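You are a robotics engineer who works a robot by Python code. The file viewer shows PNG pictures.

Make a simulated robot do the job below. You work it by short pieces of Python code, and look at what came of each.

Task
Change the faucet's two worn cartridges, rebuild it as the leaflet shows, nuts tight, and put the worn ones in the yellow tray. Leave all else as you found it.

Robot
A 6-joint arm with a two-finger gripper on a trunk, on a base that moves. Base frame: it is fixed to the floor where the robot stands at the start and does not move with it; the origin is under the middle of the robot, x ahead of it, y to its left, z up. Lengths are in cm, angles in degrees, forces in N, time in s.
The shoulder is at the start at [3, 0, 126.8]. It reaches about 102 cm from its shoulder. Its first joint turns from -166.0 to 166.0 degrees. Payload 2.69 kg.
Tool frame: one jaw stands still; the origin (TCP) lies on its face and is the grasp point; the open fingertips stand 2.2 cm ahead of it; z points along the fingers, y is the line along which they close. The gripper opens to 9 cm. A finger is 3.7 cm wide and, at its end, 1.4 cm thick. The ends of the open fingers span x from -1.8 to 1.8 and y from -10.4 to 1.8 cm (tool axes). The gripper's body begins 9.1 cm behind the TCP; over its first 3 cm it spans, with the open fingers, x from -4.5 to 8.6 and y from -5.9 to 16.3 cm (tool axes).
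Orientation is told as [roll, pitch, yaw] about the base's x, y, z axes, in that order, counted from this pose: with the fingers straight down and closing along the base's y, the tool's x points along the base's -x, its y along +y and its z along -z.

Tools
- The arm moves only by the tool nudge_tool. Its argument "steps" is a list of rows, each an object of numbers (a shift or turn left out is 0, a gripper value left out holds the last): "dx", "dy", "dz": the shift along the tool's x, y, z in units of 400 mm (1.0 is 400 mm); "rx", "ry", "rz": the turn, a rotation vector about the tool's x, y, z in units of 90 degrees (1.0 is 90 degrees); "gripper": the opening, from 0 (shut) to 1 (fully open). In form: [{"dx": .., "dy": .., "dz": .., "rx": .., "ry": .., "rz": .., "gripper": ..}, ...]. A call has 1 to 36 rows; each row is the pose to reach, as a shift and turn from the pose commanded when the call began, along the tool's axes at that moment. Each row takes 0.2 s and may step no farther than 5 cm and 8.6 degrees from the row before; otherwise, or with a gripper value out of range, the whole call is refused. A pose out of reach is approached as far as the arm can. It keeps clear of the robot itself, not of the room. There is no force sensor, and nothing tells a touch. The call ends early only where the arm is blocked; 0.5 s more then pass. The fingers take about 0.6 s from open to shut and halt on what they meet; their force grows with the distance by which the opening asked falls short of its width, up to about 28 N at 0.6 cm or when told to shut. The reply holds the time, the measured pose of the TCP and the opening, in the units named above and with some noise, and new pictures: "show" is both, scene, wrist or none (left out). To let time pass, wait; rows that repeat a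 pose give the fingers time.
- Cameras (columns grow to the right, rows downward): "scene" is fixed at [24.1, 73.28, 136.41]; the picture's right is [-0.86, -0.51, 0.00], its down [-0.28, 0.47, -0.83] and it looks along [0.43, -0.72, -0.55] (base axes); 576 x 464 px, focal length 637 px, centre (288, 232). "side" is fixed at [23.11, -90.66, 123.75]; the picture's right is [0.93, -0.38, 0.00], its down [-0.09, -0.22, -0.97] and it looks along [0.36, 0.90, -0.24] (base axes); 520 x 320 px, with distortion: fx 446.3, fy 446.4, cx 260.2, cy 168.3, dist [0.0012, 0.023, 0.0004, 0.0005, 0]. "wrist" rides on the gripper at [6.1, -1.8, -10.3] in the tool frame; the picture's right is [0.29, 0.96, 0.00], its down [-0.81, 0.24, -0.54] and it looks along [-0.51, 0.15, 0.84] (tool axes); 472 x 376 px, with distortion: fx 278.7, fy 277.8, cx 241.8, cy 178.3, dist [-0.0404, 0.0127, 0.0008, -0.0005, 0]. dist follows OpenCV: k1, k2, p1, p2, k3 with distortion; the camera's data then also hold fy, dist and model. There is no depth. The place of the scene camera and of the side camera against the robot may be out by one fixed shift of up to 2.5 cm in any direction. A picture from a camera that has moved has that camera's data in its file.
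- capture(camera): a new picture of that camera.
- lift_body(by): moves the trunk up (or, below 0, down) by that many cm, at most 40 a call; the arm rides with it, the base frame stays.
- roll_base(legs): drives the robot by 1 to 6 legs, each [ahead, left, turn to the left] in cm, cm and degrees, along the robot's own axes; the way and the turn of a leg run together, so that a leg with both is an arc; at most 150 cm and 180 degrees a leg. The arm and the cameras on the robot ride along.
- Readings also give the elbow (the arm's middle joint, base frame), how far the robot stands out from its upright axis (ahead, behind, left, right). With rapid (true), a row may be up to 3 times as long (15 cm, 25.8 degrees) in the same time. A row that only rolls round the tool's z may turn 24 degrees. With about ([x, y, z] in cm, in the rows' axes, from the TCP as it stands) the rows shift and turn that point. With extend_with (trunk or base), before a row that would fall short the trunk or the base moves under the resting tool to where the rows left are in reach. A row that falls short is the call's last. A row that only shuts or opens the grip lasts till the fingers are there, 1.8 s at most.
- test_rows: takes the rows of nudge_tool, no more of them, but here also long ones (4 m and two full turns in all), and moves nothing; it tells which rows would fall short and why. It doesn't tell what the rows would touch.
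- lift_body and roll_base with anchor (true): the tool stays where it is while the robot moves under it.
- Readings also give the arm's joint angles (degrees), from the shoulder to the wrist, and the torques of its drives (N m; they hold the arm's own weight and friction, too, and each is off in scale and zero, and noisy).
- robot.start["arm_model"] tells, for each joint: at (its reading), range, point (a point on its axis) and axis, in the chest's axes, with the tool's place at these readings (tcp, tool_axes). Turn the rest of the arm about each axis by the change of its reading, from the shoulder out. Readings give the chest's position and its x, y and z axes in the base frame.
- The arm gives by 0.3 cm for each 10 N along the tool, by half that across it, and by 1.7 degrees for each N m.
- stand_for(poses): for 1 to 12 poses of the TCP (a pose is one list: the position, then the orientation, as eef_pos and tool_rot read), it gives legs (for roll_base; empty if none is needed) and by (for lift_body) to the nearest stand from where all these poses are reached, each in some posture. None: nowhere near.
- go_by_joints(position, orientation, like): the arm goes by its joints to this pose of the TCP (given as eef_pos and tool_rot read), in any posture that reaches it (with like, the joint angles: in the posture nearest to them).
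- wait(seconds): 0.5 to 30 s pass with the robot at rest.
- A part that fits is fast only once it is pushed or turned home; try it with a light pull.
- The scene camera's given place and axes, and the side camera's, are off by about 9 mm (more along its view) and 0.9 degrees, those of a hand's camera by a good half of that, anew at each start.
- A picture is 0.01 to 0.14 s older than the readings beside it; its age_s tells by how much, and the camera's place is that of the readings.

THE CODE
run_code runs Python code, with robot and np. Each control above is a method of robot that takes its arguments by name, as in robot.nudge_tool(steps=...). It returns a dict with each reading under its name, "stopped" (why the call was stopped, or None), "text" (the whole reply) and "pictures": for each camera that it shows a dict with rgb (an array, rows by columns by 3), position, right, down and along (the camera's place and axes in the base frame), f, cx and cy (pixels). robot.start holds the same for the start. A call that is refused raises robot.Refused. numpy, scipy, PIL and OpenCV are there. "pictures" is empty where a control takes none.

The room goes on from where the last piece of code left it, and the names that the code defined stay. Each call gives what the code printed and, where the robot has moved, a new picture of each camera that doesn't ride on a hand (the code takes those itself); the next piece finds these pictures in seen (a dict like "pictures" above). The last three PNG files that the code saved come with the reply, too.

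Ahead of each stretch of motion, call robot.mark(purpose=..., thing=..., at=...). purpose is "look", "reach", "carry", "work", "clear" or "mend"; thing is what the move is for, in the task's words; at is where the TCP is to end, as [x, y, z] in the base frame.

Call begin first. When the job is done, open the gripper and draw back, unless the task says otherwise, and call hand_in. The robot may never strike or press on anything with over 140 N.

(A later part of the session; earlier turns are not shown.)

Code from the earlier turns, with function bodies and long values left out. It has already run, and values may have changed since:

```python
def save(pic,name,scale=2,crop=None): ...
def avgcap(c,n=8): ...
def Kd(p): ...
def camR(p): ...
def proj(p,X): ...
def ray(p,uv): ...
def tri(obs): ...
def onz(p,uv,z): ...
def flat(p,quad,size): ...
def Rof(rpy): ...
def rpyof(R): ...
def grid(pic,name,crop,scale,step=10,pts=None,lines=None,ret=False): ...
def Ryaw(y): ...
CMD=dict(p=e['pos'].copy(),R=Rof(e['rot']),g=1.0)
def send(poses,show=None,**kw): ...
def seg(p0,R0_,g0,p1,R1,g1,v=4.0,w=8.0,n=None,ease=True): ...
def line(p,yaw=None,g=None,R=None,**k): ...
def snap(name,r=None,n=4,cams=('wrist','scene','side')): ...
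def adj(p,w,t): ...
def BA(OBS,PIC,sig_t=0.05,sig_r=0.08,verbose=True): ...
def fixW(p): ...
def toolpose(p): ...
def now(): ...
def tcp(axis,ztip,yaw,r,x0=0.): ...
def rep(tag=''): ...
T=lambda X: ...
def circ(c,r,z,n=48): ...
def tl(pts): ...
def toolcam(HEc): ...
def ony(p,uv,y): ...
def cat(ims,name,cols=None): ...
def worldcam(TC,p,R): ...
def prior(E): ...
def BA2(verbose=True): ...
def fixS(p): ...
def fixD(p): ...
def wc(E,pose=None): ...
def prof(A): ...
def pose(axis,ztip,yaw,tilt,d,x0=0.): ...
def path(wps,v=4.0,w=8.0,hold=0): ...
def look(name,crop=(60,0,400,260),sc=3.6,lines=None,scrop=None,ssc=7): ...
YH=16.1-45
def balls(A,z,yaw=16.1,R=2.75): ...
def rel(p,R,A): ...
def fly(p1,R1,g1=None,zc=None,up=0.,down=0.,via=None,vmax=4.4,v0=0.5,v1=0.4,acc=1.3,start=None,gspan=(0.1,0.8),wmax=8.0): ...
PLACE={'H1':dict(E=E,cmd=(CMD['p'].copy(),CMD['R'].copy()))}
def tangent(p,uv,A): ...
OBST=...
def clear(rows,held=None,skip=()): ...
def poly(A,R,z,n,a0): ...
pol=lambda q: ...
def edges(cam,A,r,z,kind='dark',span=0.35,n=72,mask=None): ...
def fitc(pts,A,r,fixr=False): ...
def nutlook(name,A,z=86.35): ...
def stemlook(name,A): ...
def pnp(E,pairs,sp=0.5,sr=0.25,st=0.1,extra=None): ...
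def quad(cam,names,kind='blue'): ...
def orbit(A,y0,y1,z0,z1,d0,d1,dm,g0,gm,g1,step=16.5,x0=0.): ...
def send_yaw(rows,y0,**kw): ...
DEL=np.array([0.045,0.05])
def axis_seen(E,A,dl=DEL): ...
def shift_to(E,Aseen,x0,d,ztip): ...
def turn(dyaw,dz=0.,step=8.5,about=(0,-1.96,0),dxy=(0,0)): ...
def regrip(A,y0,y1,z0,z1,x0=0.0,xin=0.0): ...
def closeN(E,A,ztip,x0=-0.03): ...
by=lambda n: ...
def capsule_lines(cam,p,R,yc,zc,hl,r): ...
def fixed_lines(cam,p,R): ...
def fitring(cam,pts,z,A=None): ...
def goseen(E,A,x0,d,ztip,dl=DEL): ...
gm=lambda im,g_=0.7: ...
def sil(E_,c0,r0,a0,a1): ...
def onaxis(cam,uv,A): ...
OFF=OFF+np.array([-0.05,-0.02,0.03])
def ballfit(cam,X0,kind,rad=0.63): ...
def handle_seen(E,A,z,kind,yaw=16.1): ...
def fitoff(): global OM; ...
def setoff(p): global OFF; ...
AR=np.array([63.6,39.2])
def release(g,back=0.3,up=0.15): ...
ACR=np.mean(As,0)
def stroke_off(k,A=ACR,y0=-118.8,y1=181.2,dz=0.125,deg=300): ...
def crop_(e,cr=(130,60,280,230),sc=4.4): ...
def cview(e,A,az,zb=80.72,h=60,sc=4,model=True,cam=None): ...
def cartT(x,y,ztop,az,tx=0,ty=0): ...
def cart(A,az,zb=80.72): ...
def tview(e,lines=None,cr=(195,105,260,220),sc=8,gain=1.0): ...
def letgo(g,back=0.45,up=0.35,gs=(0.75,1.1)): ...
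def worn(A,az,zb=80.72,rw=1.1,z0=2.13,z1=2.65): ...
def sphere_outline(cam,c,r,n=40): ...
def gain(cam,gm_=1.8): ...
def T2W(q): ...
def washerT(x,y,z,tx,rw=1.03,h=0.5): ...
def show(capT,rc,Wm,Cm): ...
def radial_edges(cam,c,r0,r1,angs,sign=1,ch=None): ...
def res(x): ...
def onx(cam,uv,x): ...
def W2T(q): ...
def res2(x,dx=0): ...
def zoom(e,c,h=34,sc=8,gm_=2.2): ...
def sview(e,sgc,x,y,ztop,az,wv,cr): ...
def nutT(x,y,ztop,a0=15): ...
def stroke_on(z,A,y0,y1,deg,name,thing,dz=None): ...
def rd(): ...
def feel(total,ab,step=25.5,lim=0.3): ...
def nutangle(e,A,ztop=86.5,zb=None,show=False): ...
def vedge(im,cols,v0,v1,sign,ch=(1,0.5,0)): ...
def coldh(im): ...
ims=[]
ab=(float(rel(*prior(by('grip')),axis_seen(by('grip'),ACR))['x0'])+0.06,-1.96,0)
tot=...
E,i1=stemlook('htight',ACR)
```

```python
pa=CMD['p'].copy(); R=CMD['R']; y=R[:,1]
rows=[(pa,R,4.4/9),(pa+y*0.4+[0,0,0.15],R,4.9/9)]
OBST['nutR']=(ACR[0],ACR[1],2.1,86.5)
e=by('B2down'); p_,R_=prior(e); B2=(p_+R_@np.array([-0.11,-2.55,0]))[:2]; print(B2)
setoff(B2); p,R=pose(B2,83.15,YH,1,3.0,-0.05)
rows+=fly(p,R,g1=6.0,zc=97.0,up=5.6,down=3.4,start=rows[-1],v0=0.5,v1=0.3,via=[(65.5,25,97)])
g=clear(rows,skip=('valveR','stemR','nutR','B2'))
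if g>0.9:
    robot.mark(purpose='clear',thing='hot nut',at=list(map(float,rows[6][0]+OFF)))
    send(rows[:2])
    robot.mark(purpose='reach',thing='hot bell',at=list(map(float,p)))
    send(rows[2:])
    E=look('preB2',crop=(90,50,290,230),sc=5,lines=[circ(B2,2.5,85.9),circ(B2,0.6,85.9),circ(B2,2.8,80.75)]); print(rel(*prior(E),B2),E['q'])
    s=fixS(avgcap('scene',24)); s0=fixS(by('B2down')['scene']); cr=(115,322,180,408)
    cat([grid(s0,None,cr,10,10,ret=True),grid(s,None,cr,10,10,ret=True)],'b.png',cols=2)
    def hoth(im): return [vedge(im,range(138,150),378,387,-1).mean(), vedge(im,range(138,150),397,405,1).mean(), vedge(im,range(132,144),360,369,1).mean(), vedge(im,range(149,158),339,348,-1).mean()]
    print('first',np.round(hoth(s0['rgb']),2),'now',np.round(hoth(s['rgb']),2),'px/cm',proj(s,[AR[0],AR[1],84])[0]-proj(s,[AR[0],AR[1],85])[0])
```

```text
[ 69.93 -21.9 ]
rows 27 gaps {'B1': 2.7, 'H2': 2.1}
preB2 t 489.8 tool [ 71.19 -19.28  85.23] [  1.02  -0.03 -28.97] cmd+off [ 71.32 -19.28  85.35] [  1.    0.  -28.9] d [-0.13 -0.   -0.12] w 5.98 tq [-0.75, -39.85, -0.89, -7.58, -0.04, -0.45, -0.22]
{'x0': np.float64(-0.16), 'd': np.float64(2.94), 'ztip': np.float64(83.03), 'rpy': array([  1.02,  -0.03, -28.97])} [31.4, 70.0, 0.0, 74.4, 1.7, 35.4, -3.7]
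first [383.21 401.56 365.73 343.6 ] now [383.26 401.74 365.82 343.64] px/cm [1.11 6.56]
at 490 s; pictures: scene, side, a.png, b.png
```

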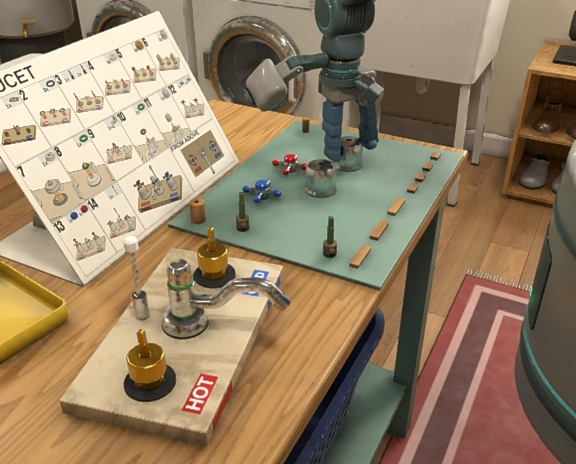

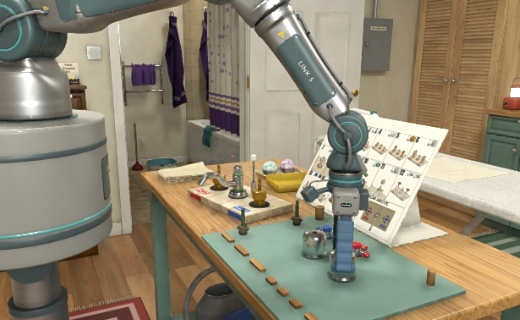

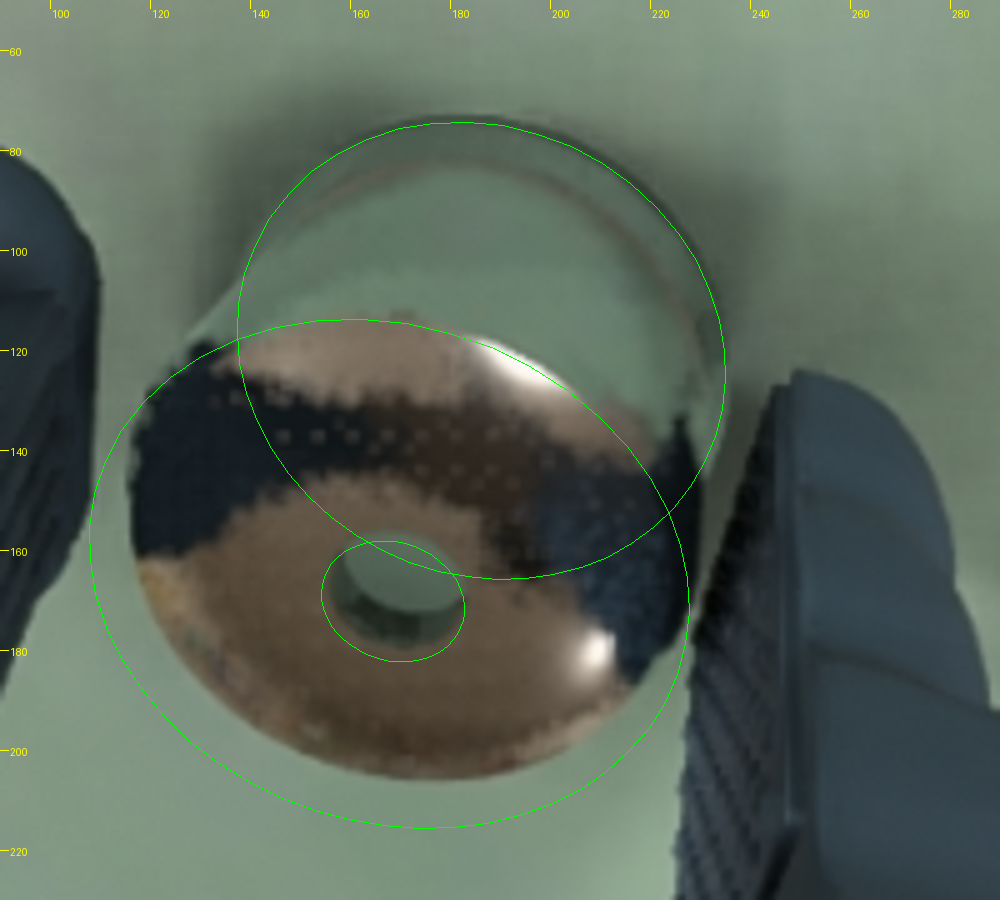

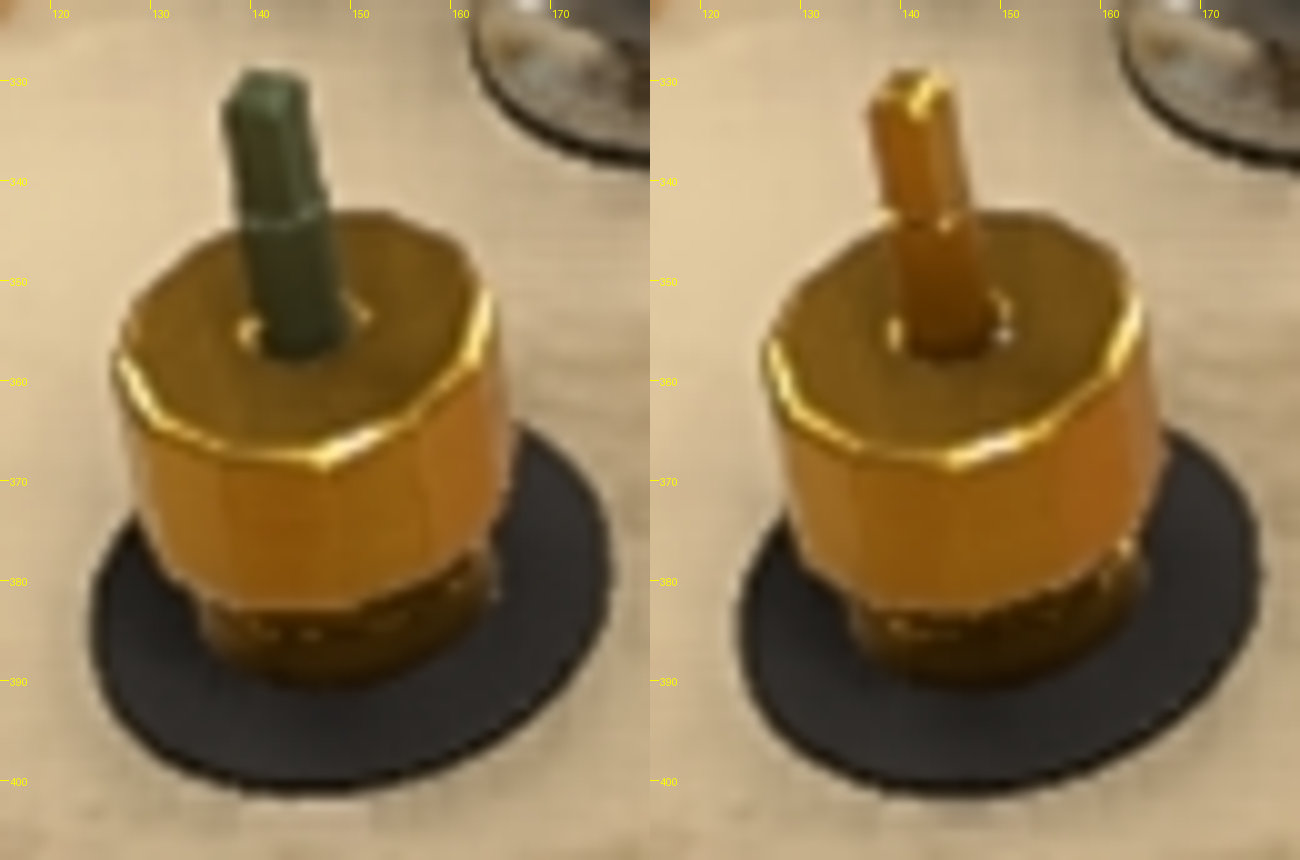

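```python
R=CMD['R']; pa=CMD['p'].copy(); dv=Ryaw(YH)@np.array([-0.03,-0.27,0.0])
send([(pa+dv*0.6,R,5.6/9),(pa+dv,R,5.3/9),(pa+dv,R,3.6/9),(pa+dv,R,3.6/9)])
E=look('gripB2')
cat([tview(by(n),cr=(110,60,255,220),sc=4.5,gain=1.5) for n in ('gripBR','B2down','gripB2')],'a.png',cols=3)
```

```text
gripB2 t 490.9 tool [ 71.2  -19.48  85.12] [  1.08  -0.04 -29.2 ] cmd+off [ 71.21 -19.53  85.35] [  1.    0.  -28.9] d [-0.01  0.05 -0.23] w 5.1 tq [-0.75, -39.55, -0.3, -7.86, 0.1, -0.35, -0.24]
at 491 s; pictures: scene, side, b.png, a.png
```

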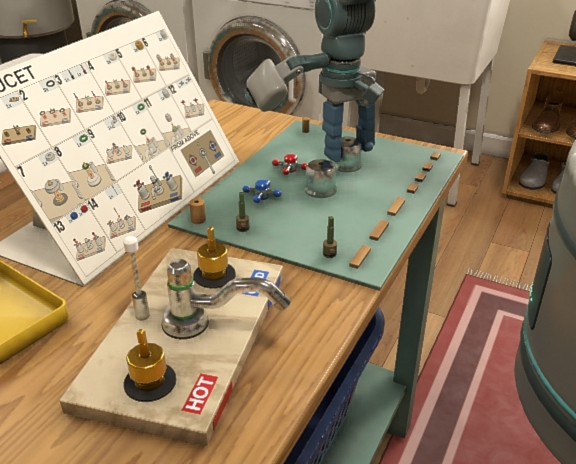

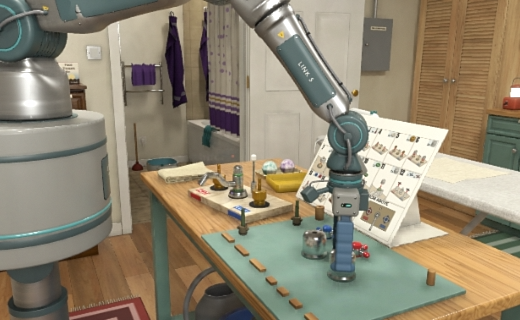

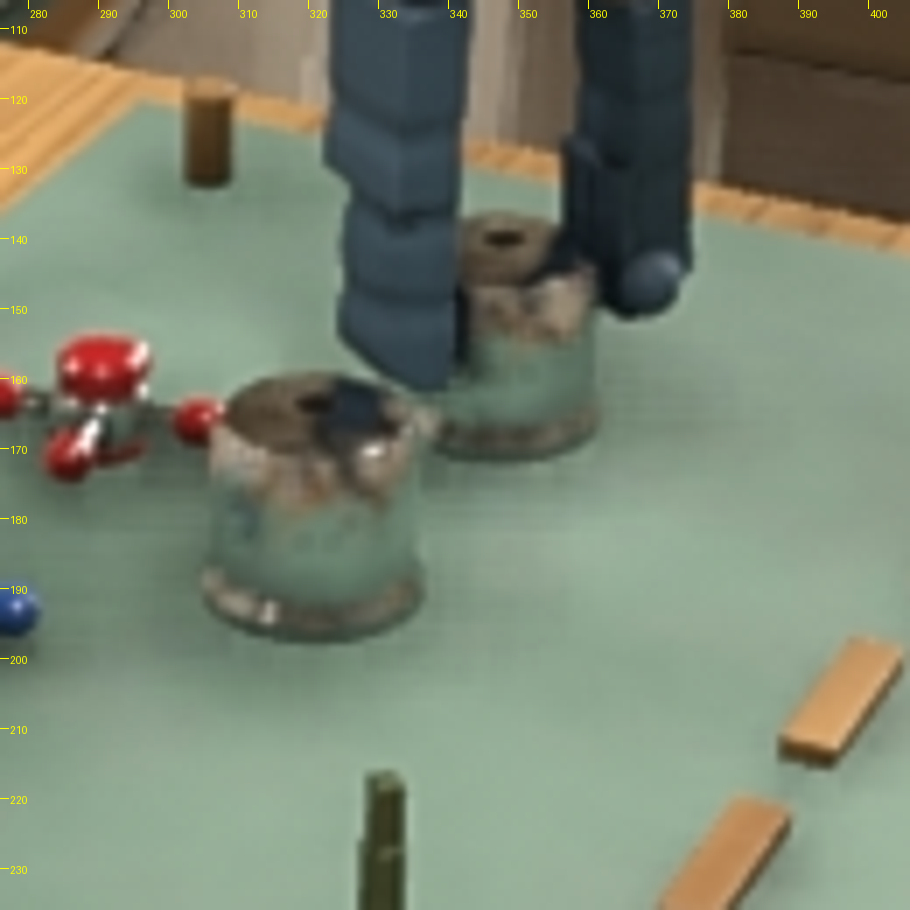

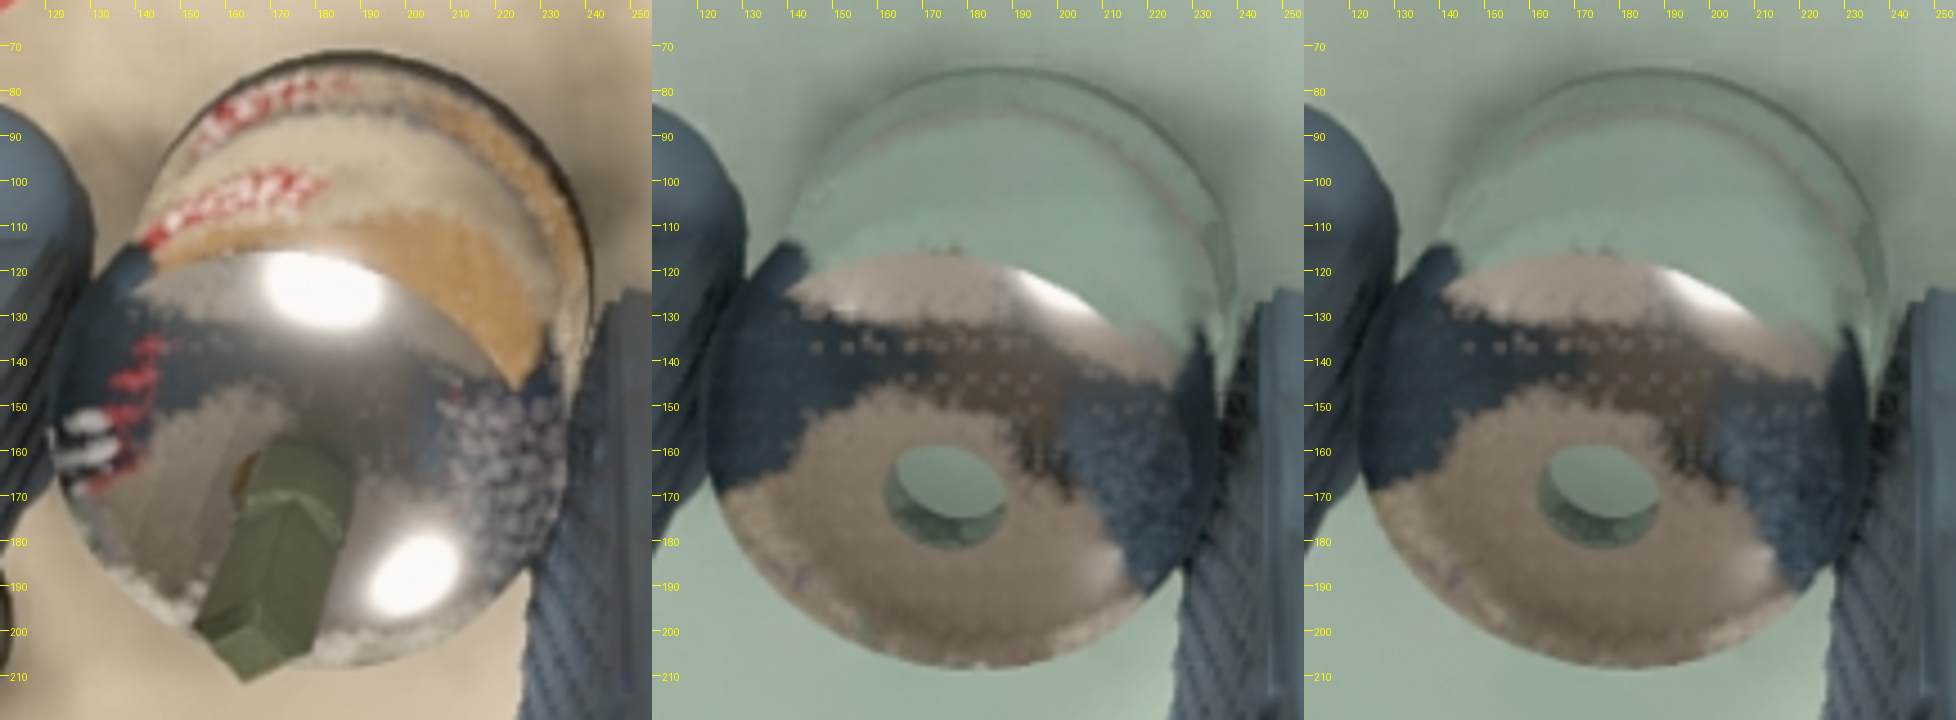

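```python
OBST.pop('B2')
setoff(ACR); p,R=pose(ACR,89.35,YH,1,2.58,-0.12)
rows=fly(p,R,zc=98.4,up=3.0,down=3.6,v0=0.5,v1=0.35,via=[(66,20,98.4)])
g=clear(rows,held=((0,-2.55,4.6),2.8),skip=('valveR','stemR','nutR'))
for r_ in rows[-7:]: print(np.round(r_[0]+OFF,2),rpyof(r_[1])[2].round(1))
if g>0.9:
    robot.mark(purpose='carry',thing='hot bell',at=list(map(float,pose(ACR,84.9,YH,1,2.58,-0.12)[0])))
    send(rows)
    E=look('aboveB2',crop=(110,40,270,220),sc=5); A_=axis_seen(E,ACR); print(rel(*prior(E),A_),rel(*prior(E),ACR))
    w=wc(E); grid(w,'a.png',(110,40,270,220),5.5,10,lines=[proj(w,l) for l in [poly(A_,0.44,89.95,4,61),circ(A_-DEL,2.92,82.4)]])
```

```text
rows 23 gaps {'col': 2.0, 'sp2': 2.2, 'sp3': 2.8, 'B1': 2.7, 'H2': 2.2}
[65.16 35.18 98.36] -28.9
[64.93 39.35 97.64] -28.9
[64.81 41.52 95.37] -28.9
[64.81 41.54 93.88] -28.9
[64.81 41.54 92.78] -28.9
[64.81 41.54 92.  ] -28.9
[64.81 41.54 91.55] -28.9
aboveB2 t 496.6 tool [64.86 41.39 91.65] [  1.01  -0.13 -29.15] cmd+off [64.81 41.54 91.55] [  1.    0.  -28.9] d [ 0.05 -0.14  0.1 ] w 5.1 tq [-0.88, -35.28, -0.69, -6.46, -0.24, -0.48, -0.23]
{'x0': np.float64(-0.1), 'd': np.float64(2.51), 'ztip': np.float64(89.45), 'rpy': array([  1.01,  -0.13, -29.15])} {'x0': np.float64(-0.01), 'd': np.float64(2.48), 'ztip': np.float64(89.45), 'rpy': array([  1.01,  -0.13, -29.15])}
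at 497 s; pictures: scene, side, b.png, a.png
```

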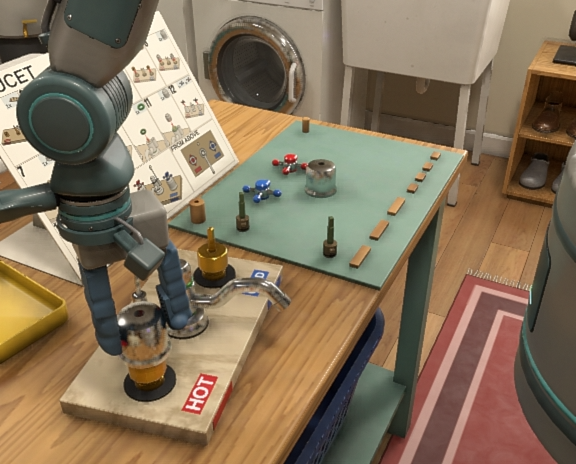

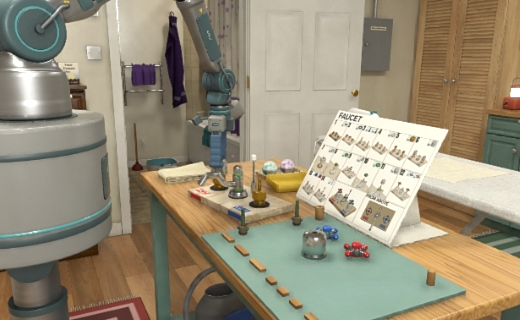

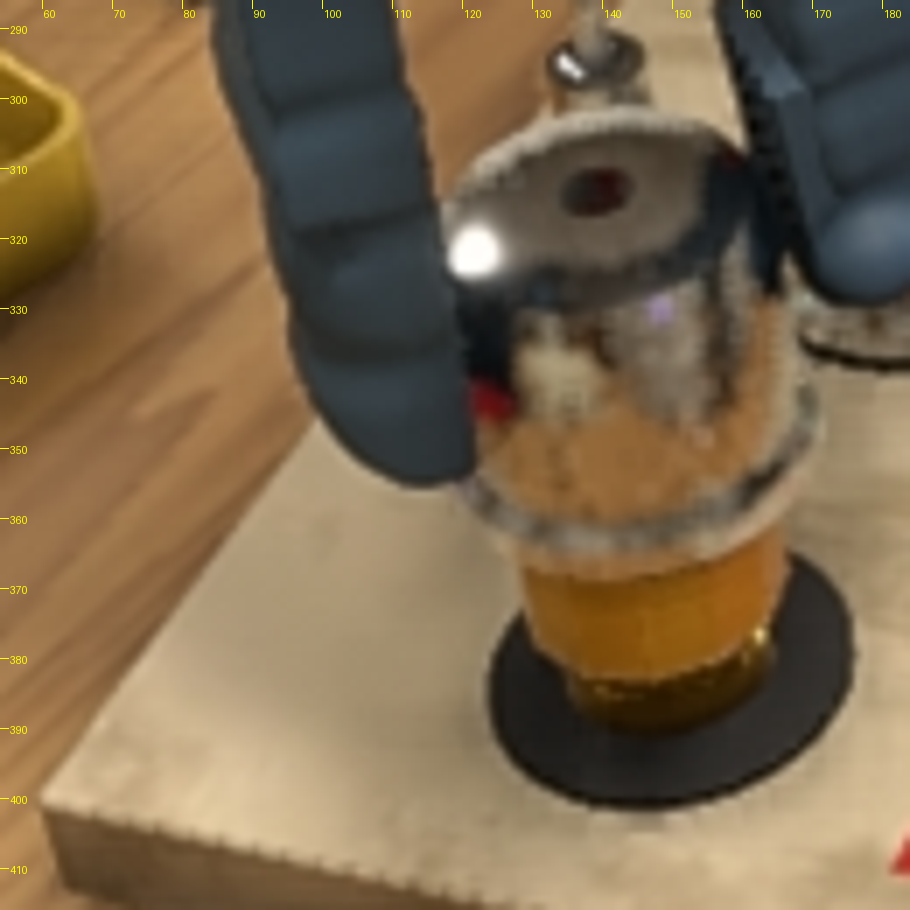

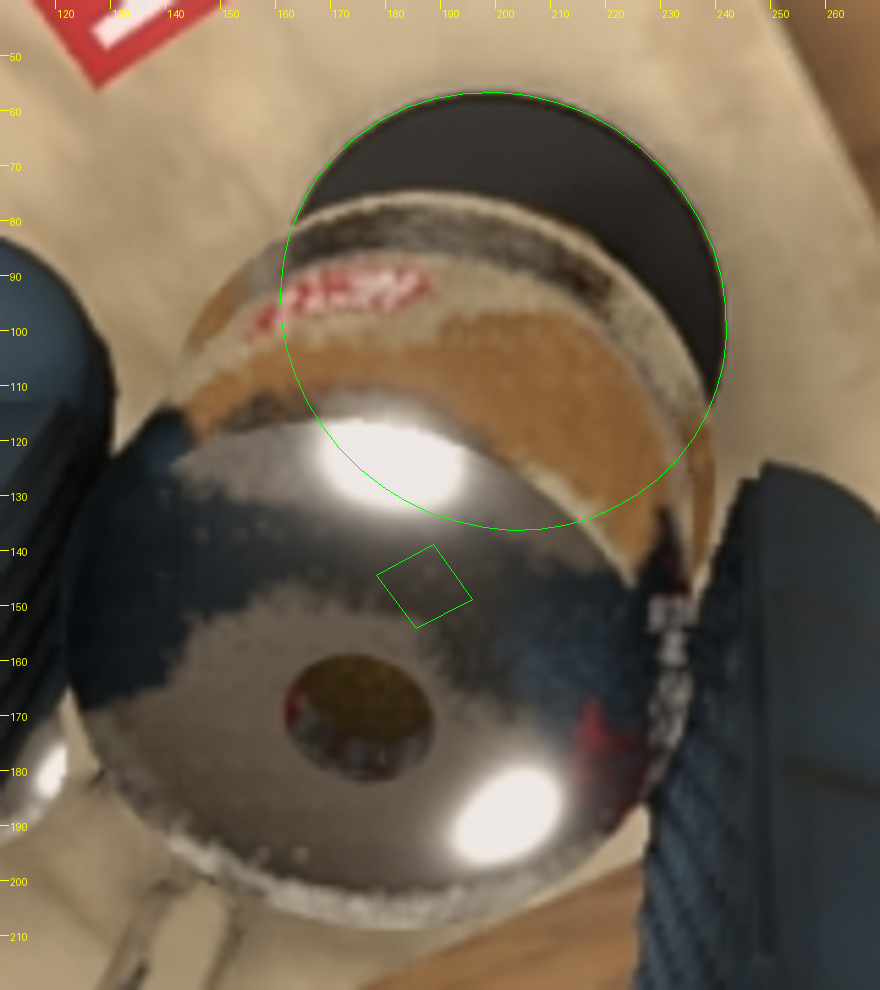

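```python
dv=shift_to(E,A_,-0.12,2.58,89.45); dv[2]=0; print(dv)
pa=CMD['p'].copy(); R=CMD['R']
send([(pa+dv+[0,0,-z],R,CMD['g']) for z in (0.2,0.55,1.0,1.35,1.55)])
E=look('lowB2',crop=(110,40,270,220),sc=5); A_=axis_seen(E,ACR); print(rel(*prior(E),A_),rel(*prior(E),ACR))
w=wc(E); grid(gain(w,1.4),'a.png',(110,40,270,220),5.5,10,lines=[proj(w,l) for l in [poly(A_,0.44,89.95,4,61),circ(A_-DEL,2.92,82.4)]])
```

```text
[0.02 0.07 0.  ]
lowB2 t 497.8 tool [64.76 41.39 90.08] [  0.96   0.04 -29.12] cmd+off [64.82 41.61 90.  ] [  1.    0.  -28.9] d [-0.06 -0.22  0.08] w 5.1 tq [-0.69, -35.95, -0.2, -6.77, -0.14, -0.35, -0.18]
{'x0': np.float64(-0.13), 'd': np.float64(2.55), 'ztip': np.float64(87.88), 'rpy': array([  0.96,   0.04, -29.12])} {'x0': np.float64(-0.1), 'd': np.float64(2.43), 'ztip': np.float64(87.88), 'rpy': array([  0.96,   0.04, -29.12])}
at 498 s; pictures: scene, side, b.png, a.png
```

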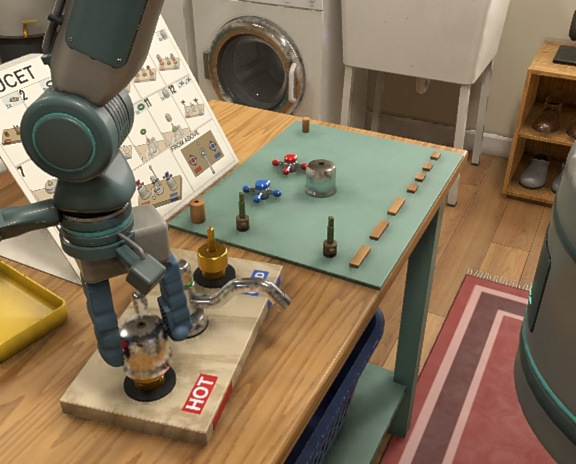

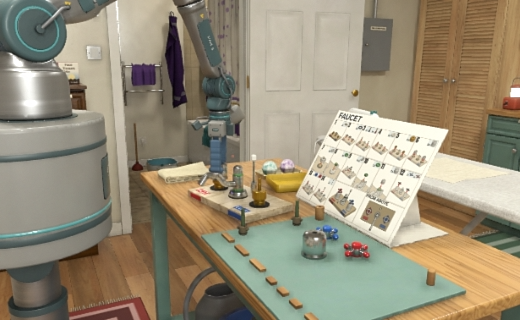

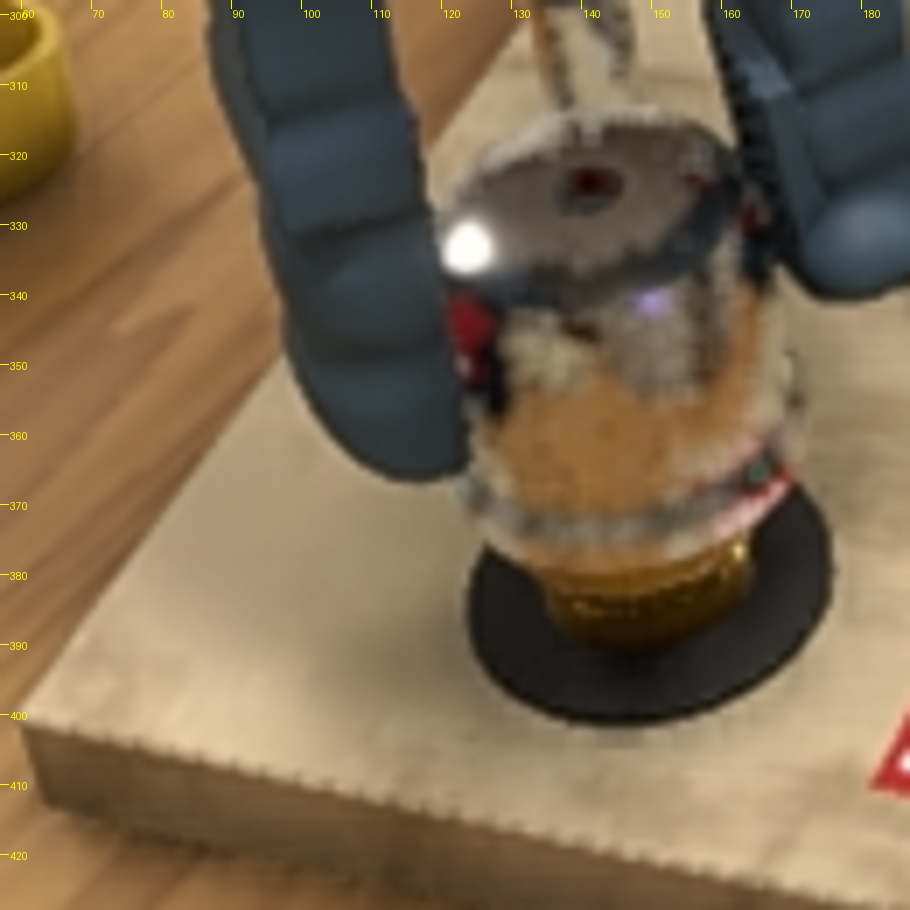

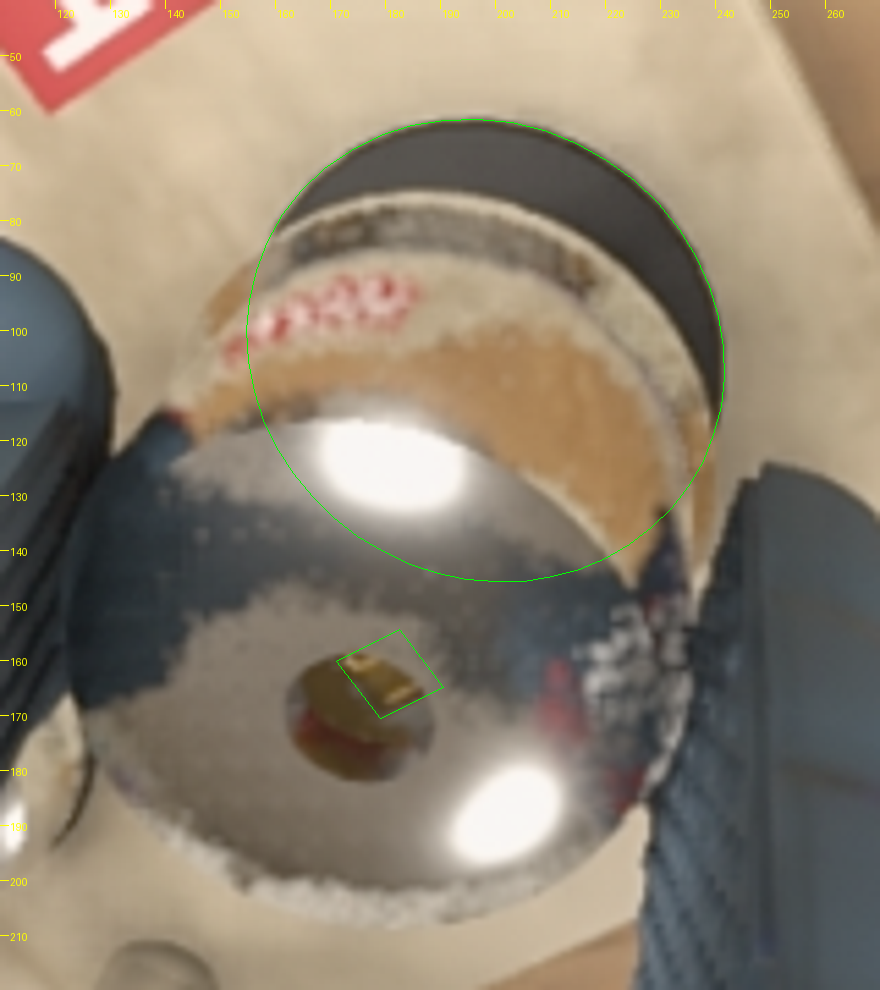

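```python
dv=Ryaw(YH)@np.array([0,0.07,0]); pa=CMD['p'].copy(); R=CMD['R']
send([(pa+dv+[0,0,-z],R,CMD['g']) for z in (0.15,0.4,0.8,1.3,1.8,2.3,2.75,3.05,3.2)])
E=look('homeB2',crop=(110,40,270,220),sc=5); A_=axis_seen(E,ACR); print(rel(*prior(E),A_),rel(*prior(E),ACR))
cat([tview(by(n),cr=(110,60,255,220),sc=5,gain=1.3) for n in ('gripBR','homeB2')],'a.png',cols=2)
```

```text
homeB2 t 499.8 tool [64.95 41.63 87.16] [  0.9   -0.04 -29.08] cmd+off [64.86 41.67 86.8 ] [  1.    0.  -28.9] d [ 0.09 -0.04  0.36] w 5.1 tq [-0.84, -31.85, -0.25, -5.96, -0.04, -0.88, -0.24]
{'x0': np.float64(-0.12), 'd': np.float64(2.73), 'ztip': np.float64(84.96), 'rpy': array([  0.9 ,  -0.04, -29.08])} {'x0': np.float64(-0.05), 'd': np.float64(2.72), 'ztip': np.float64(84.96), 'rpy': array([  0.9 ,  -0.04, -29.08])}
at 500 s; pictures: scene, side, b.png, a.png
```

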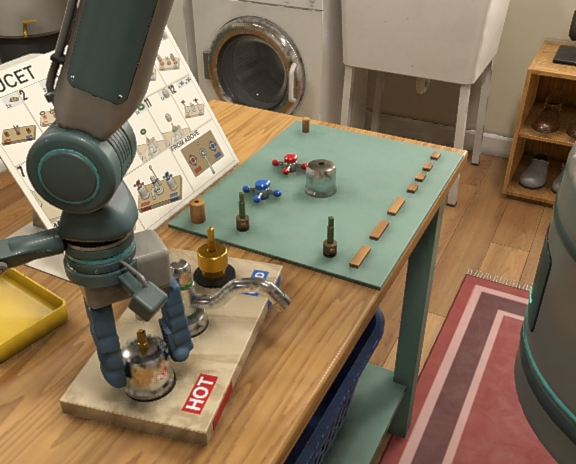

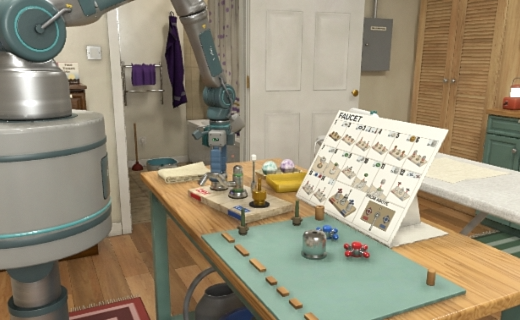

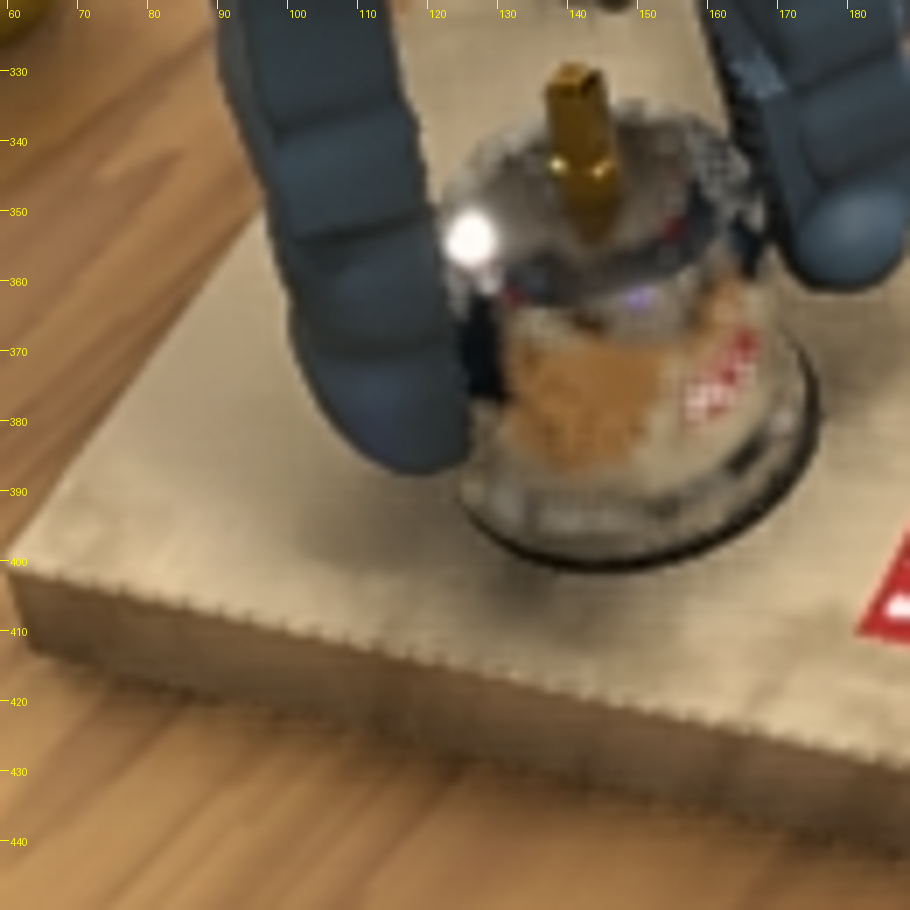

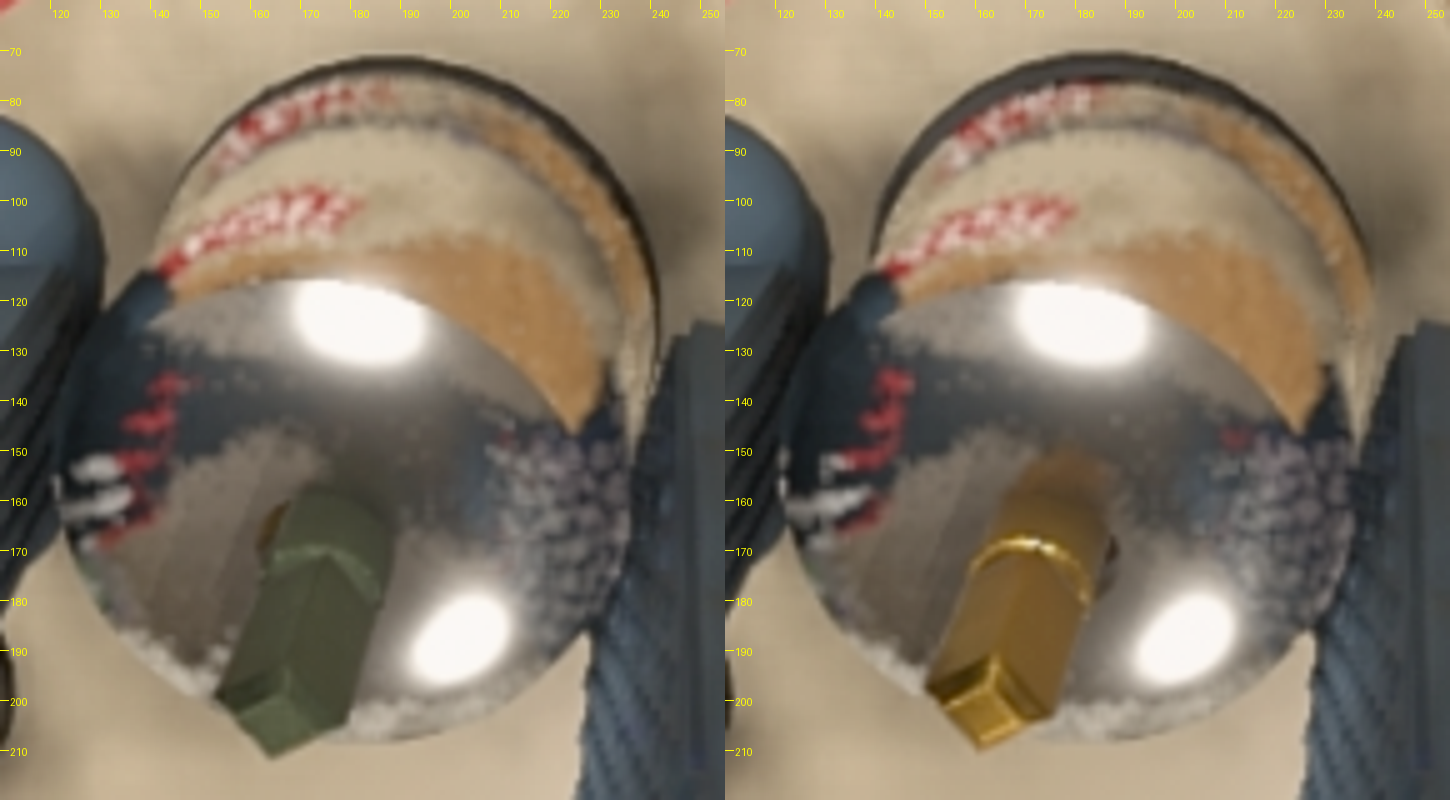

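```python
pa=CMD['p'].copy(); R=CMD['R']; y=Ryaw(YH)[:,1]; pb=pa-y*0.08+[0,0,0.2]
rows=[(pb,R,CMD['g']),(pb,R,5.5/9),(pb+y*0.35+[0,0,0.2],R,5.95/9)]
OBST['bellR']=(ACR[0],ACR[1],2.6,87.8)
B1=np.array(PLACE['B1']['xy'],float); e=by('B1down'); p_,R_=prior(e); print(B1,(p_+R_@np.array([-0.14,-2.55,0]))[:2]); B1=(p_+R_@np.array([-0.14,-2.55,0]))[:2]
setoff(B1); p,R=pose(B1,83.2,YH,1,3.02,-0.08)
rows+=fly(p,R,g1=6.0,zc=96.8,up=5.2,down=3.4,start=rows[-1],v0=0.5,v1=0.3,via=[(65.5,25,96.8)])
g=clear(rows,skip=('valveR','stemR','nutR','bellR','B1'))
if g>0.9:
    robot.mark(purpose='clear',thing='hot bell',at=list(map(float,rows[7][0]+OFF)))
    send(rows[:3])
    robot.mark(purpose='reach',thing='cold bell',at=list(map(float,p)))
    send(rows[3:])
    E=look('preB1',crop=(90,50,290,230),sc=5,lines=[circ(B1,0.57,85.8),circ(B1,2.8,80.75)]); print(rel(*prior(E),B1),E['q'])
    s=fixS(avgcap('scene',24)); s0=fixS(by('H2down')['scene']); cr=(115,322,180,408)
    cat([grid(s0,None,cr,10,10,ret=True),grid(s,None,cr,10,10,ret=True)],'b.png',cols=2)
```

```text
[ 69.52 -11.21] [ 69.63 -11.31]
rows 25 gaps {'col': 2.5, 'H1': 1.7, 'sp2': 2.6}
preB1 t 507.2 tool [71.   -8.51 85.15] [  1.01  -0.08 -28.86] cmd+off [71.   -8.67 85.4 ] [  1.    0.  -28.9] d [ 0.01  0.15 -0.25] w 5.97 tq [0.42, -37.65, -0.16, -5.5, -0.11, -0.41, -0.12]
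{'x0': np.float64(-0.14), 'd': np.float64(3.16), 'ztip': np.float64(82.95), 'rpy': array([  1.01,  -0.08, -28.86])} [22.6, 65.4, 0.0, 87.1, 2.1, 27.1, 4.3]
at 507 s; pictures: scene, side, a.png, b.png
```

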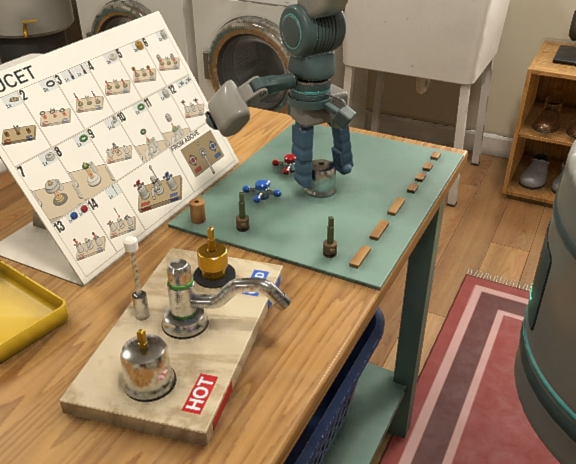

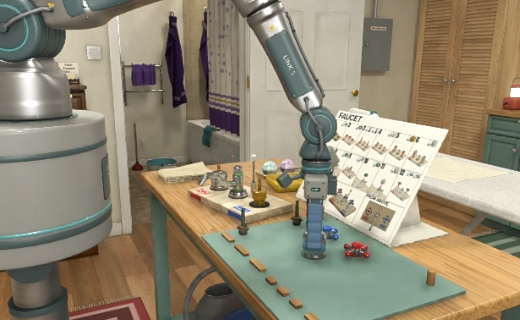

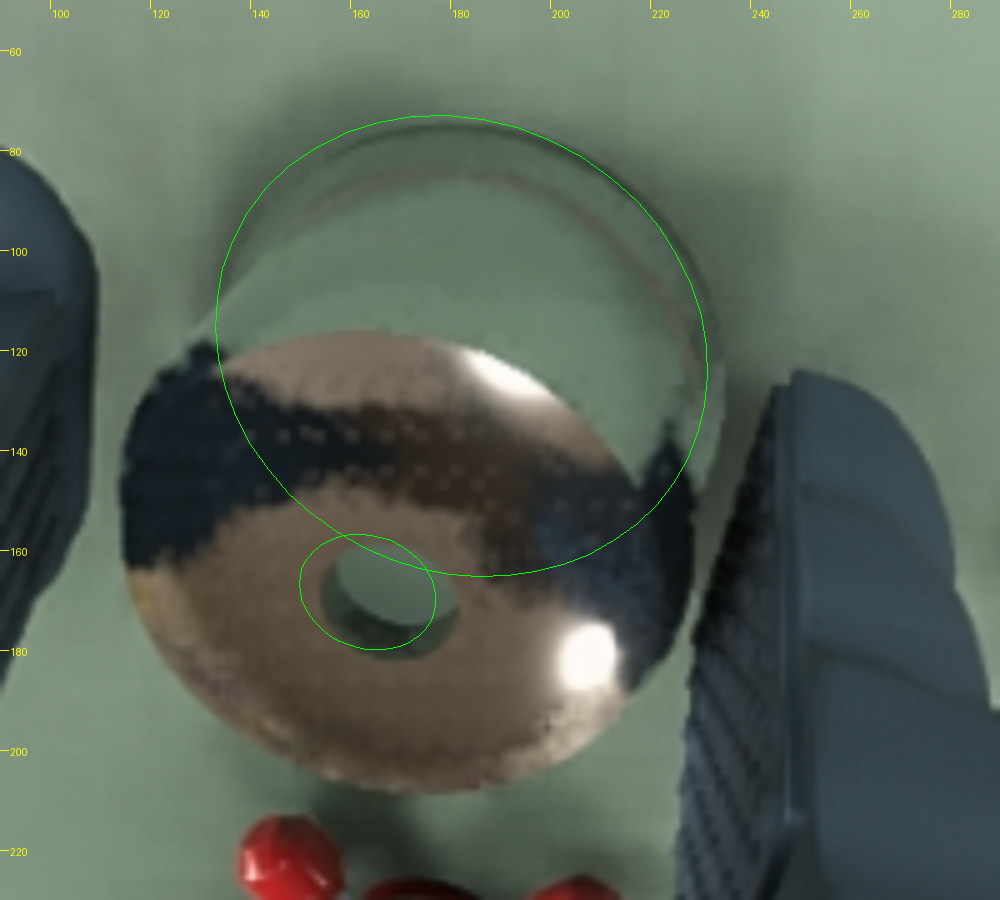

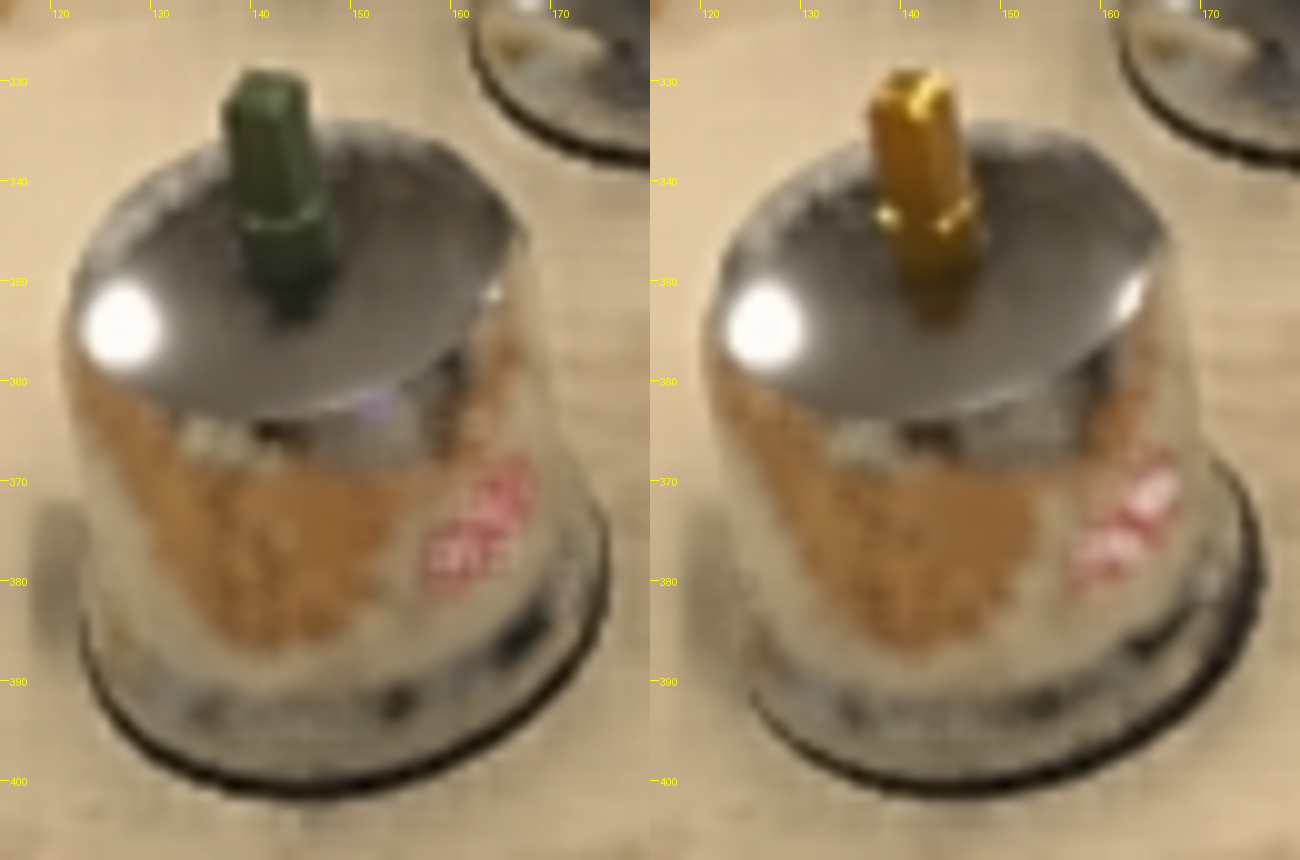

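```python
pa,R=CMD['p'].copy(),CMD['R'].copy()
dv=Ryaw(YH)@np.array([-0.05,-0.32,0])
r=send([(pa+dv*0.6,R,5.6/9),(pa+dv,R,5.3/9),(pa+dv,R,3.6/9),(pa+dv,R,3.6/9)])
E=look('gripB1')
e2=by('gripB2')
print(prior(e2)[0],e2['width'])
import PIL.Image as I
a=E['wrist']['rgb'].astype(np.uint8); b=e2['wrist']['rgb'].astype(np.uint8)
im=np.concatenate([a[60:300,60:320],b[60:300,60:320]],1)
I.fromarray(im).resize((im.shape[1]*3,im.shape[0]*3),I.LANCZOS).save('c.png')
```

```text
gripB1 t 508.4 tool [70.81 -8.86 85.26] [  1.07   0.03 -28.84] cmd+off [70.89 -8.97 85.4 ] [  1.    0.  -28.9] d [-0.08  0.11 -0.14] w 5.11 tq [-0.77, -36.81, -0.02, -6.74, -0.1, -0.39, -0.24]
[ 71.2  -19.48  85.12] 5.1
at 508 s; pictures: scene, side, a.png, b.png, c.png
```

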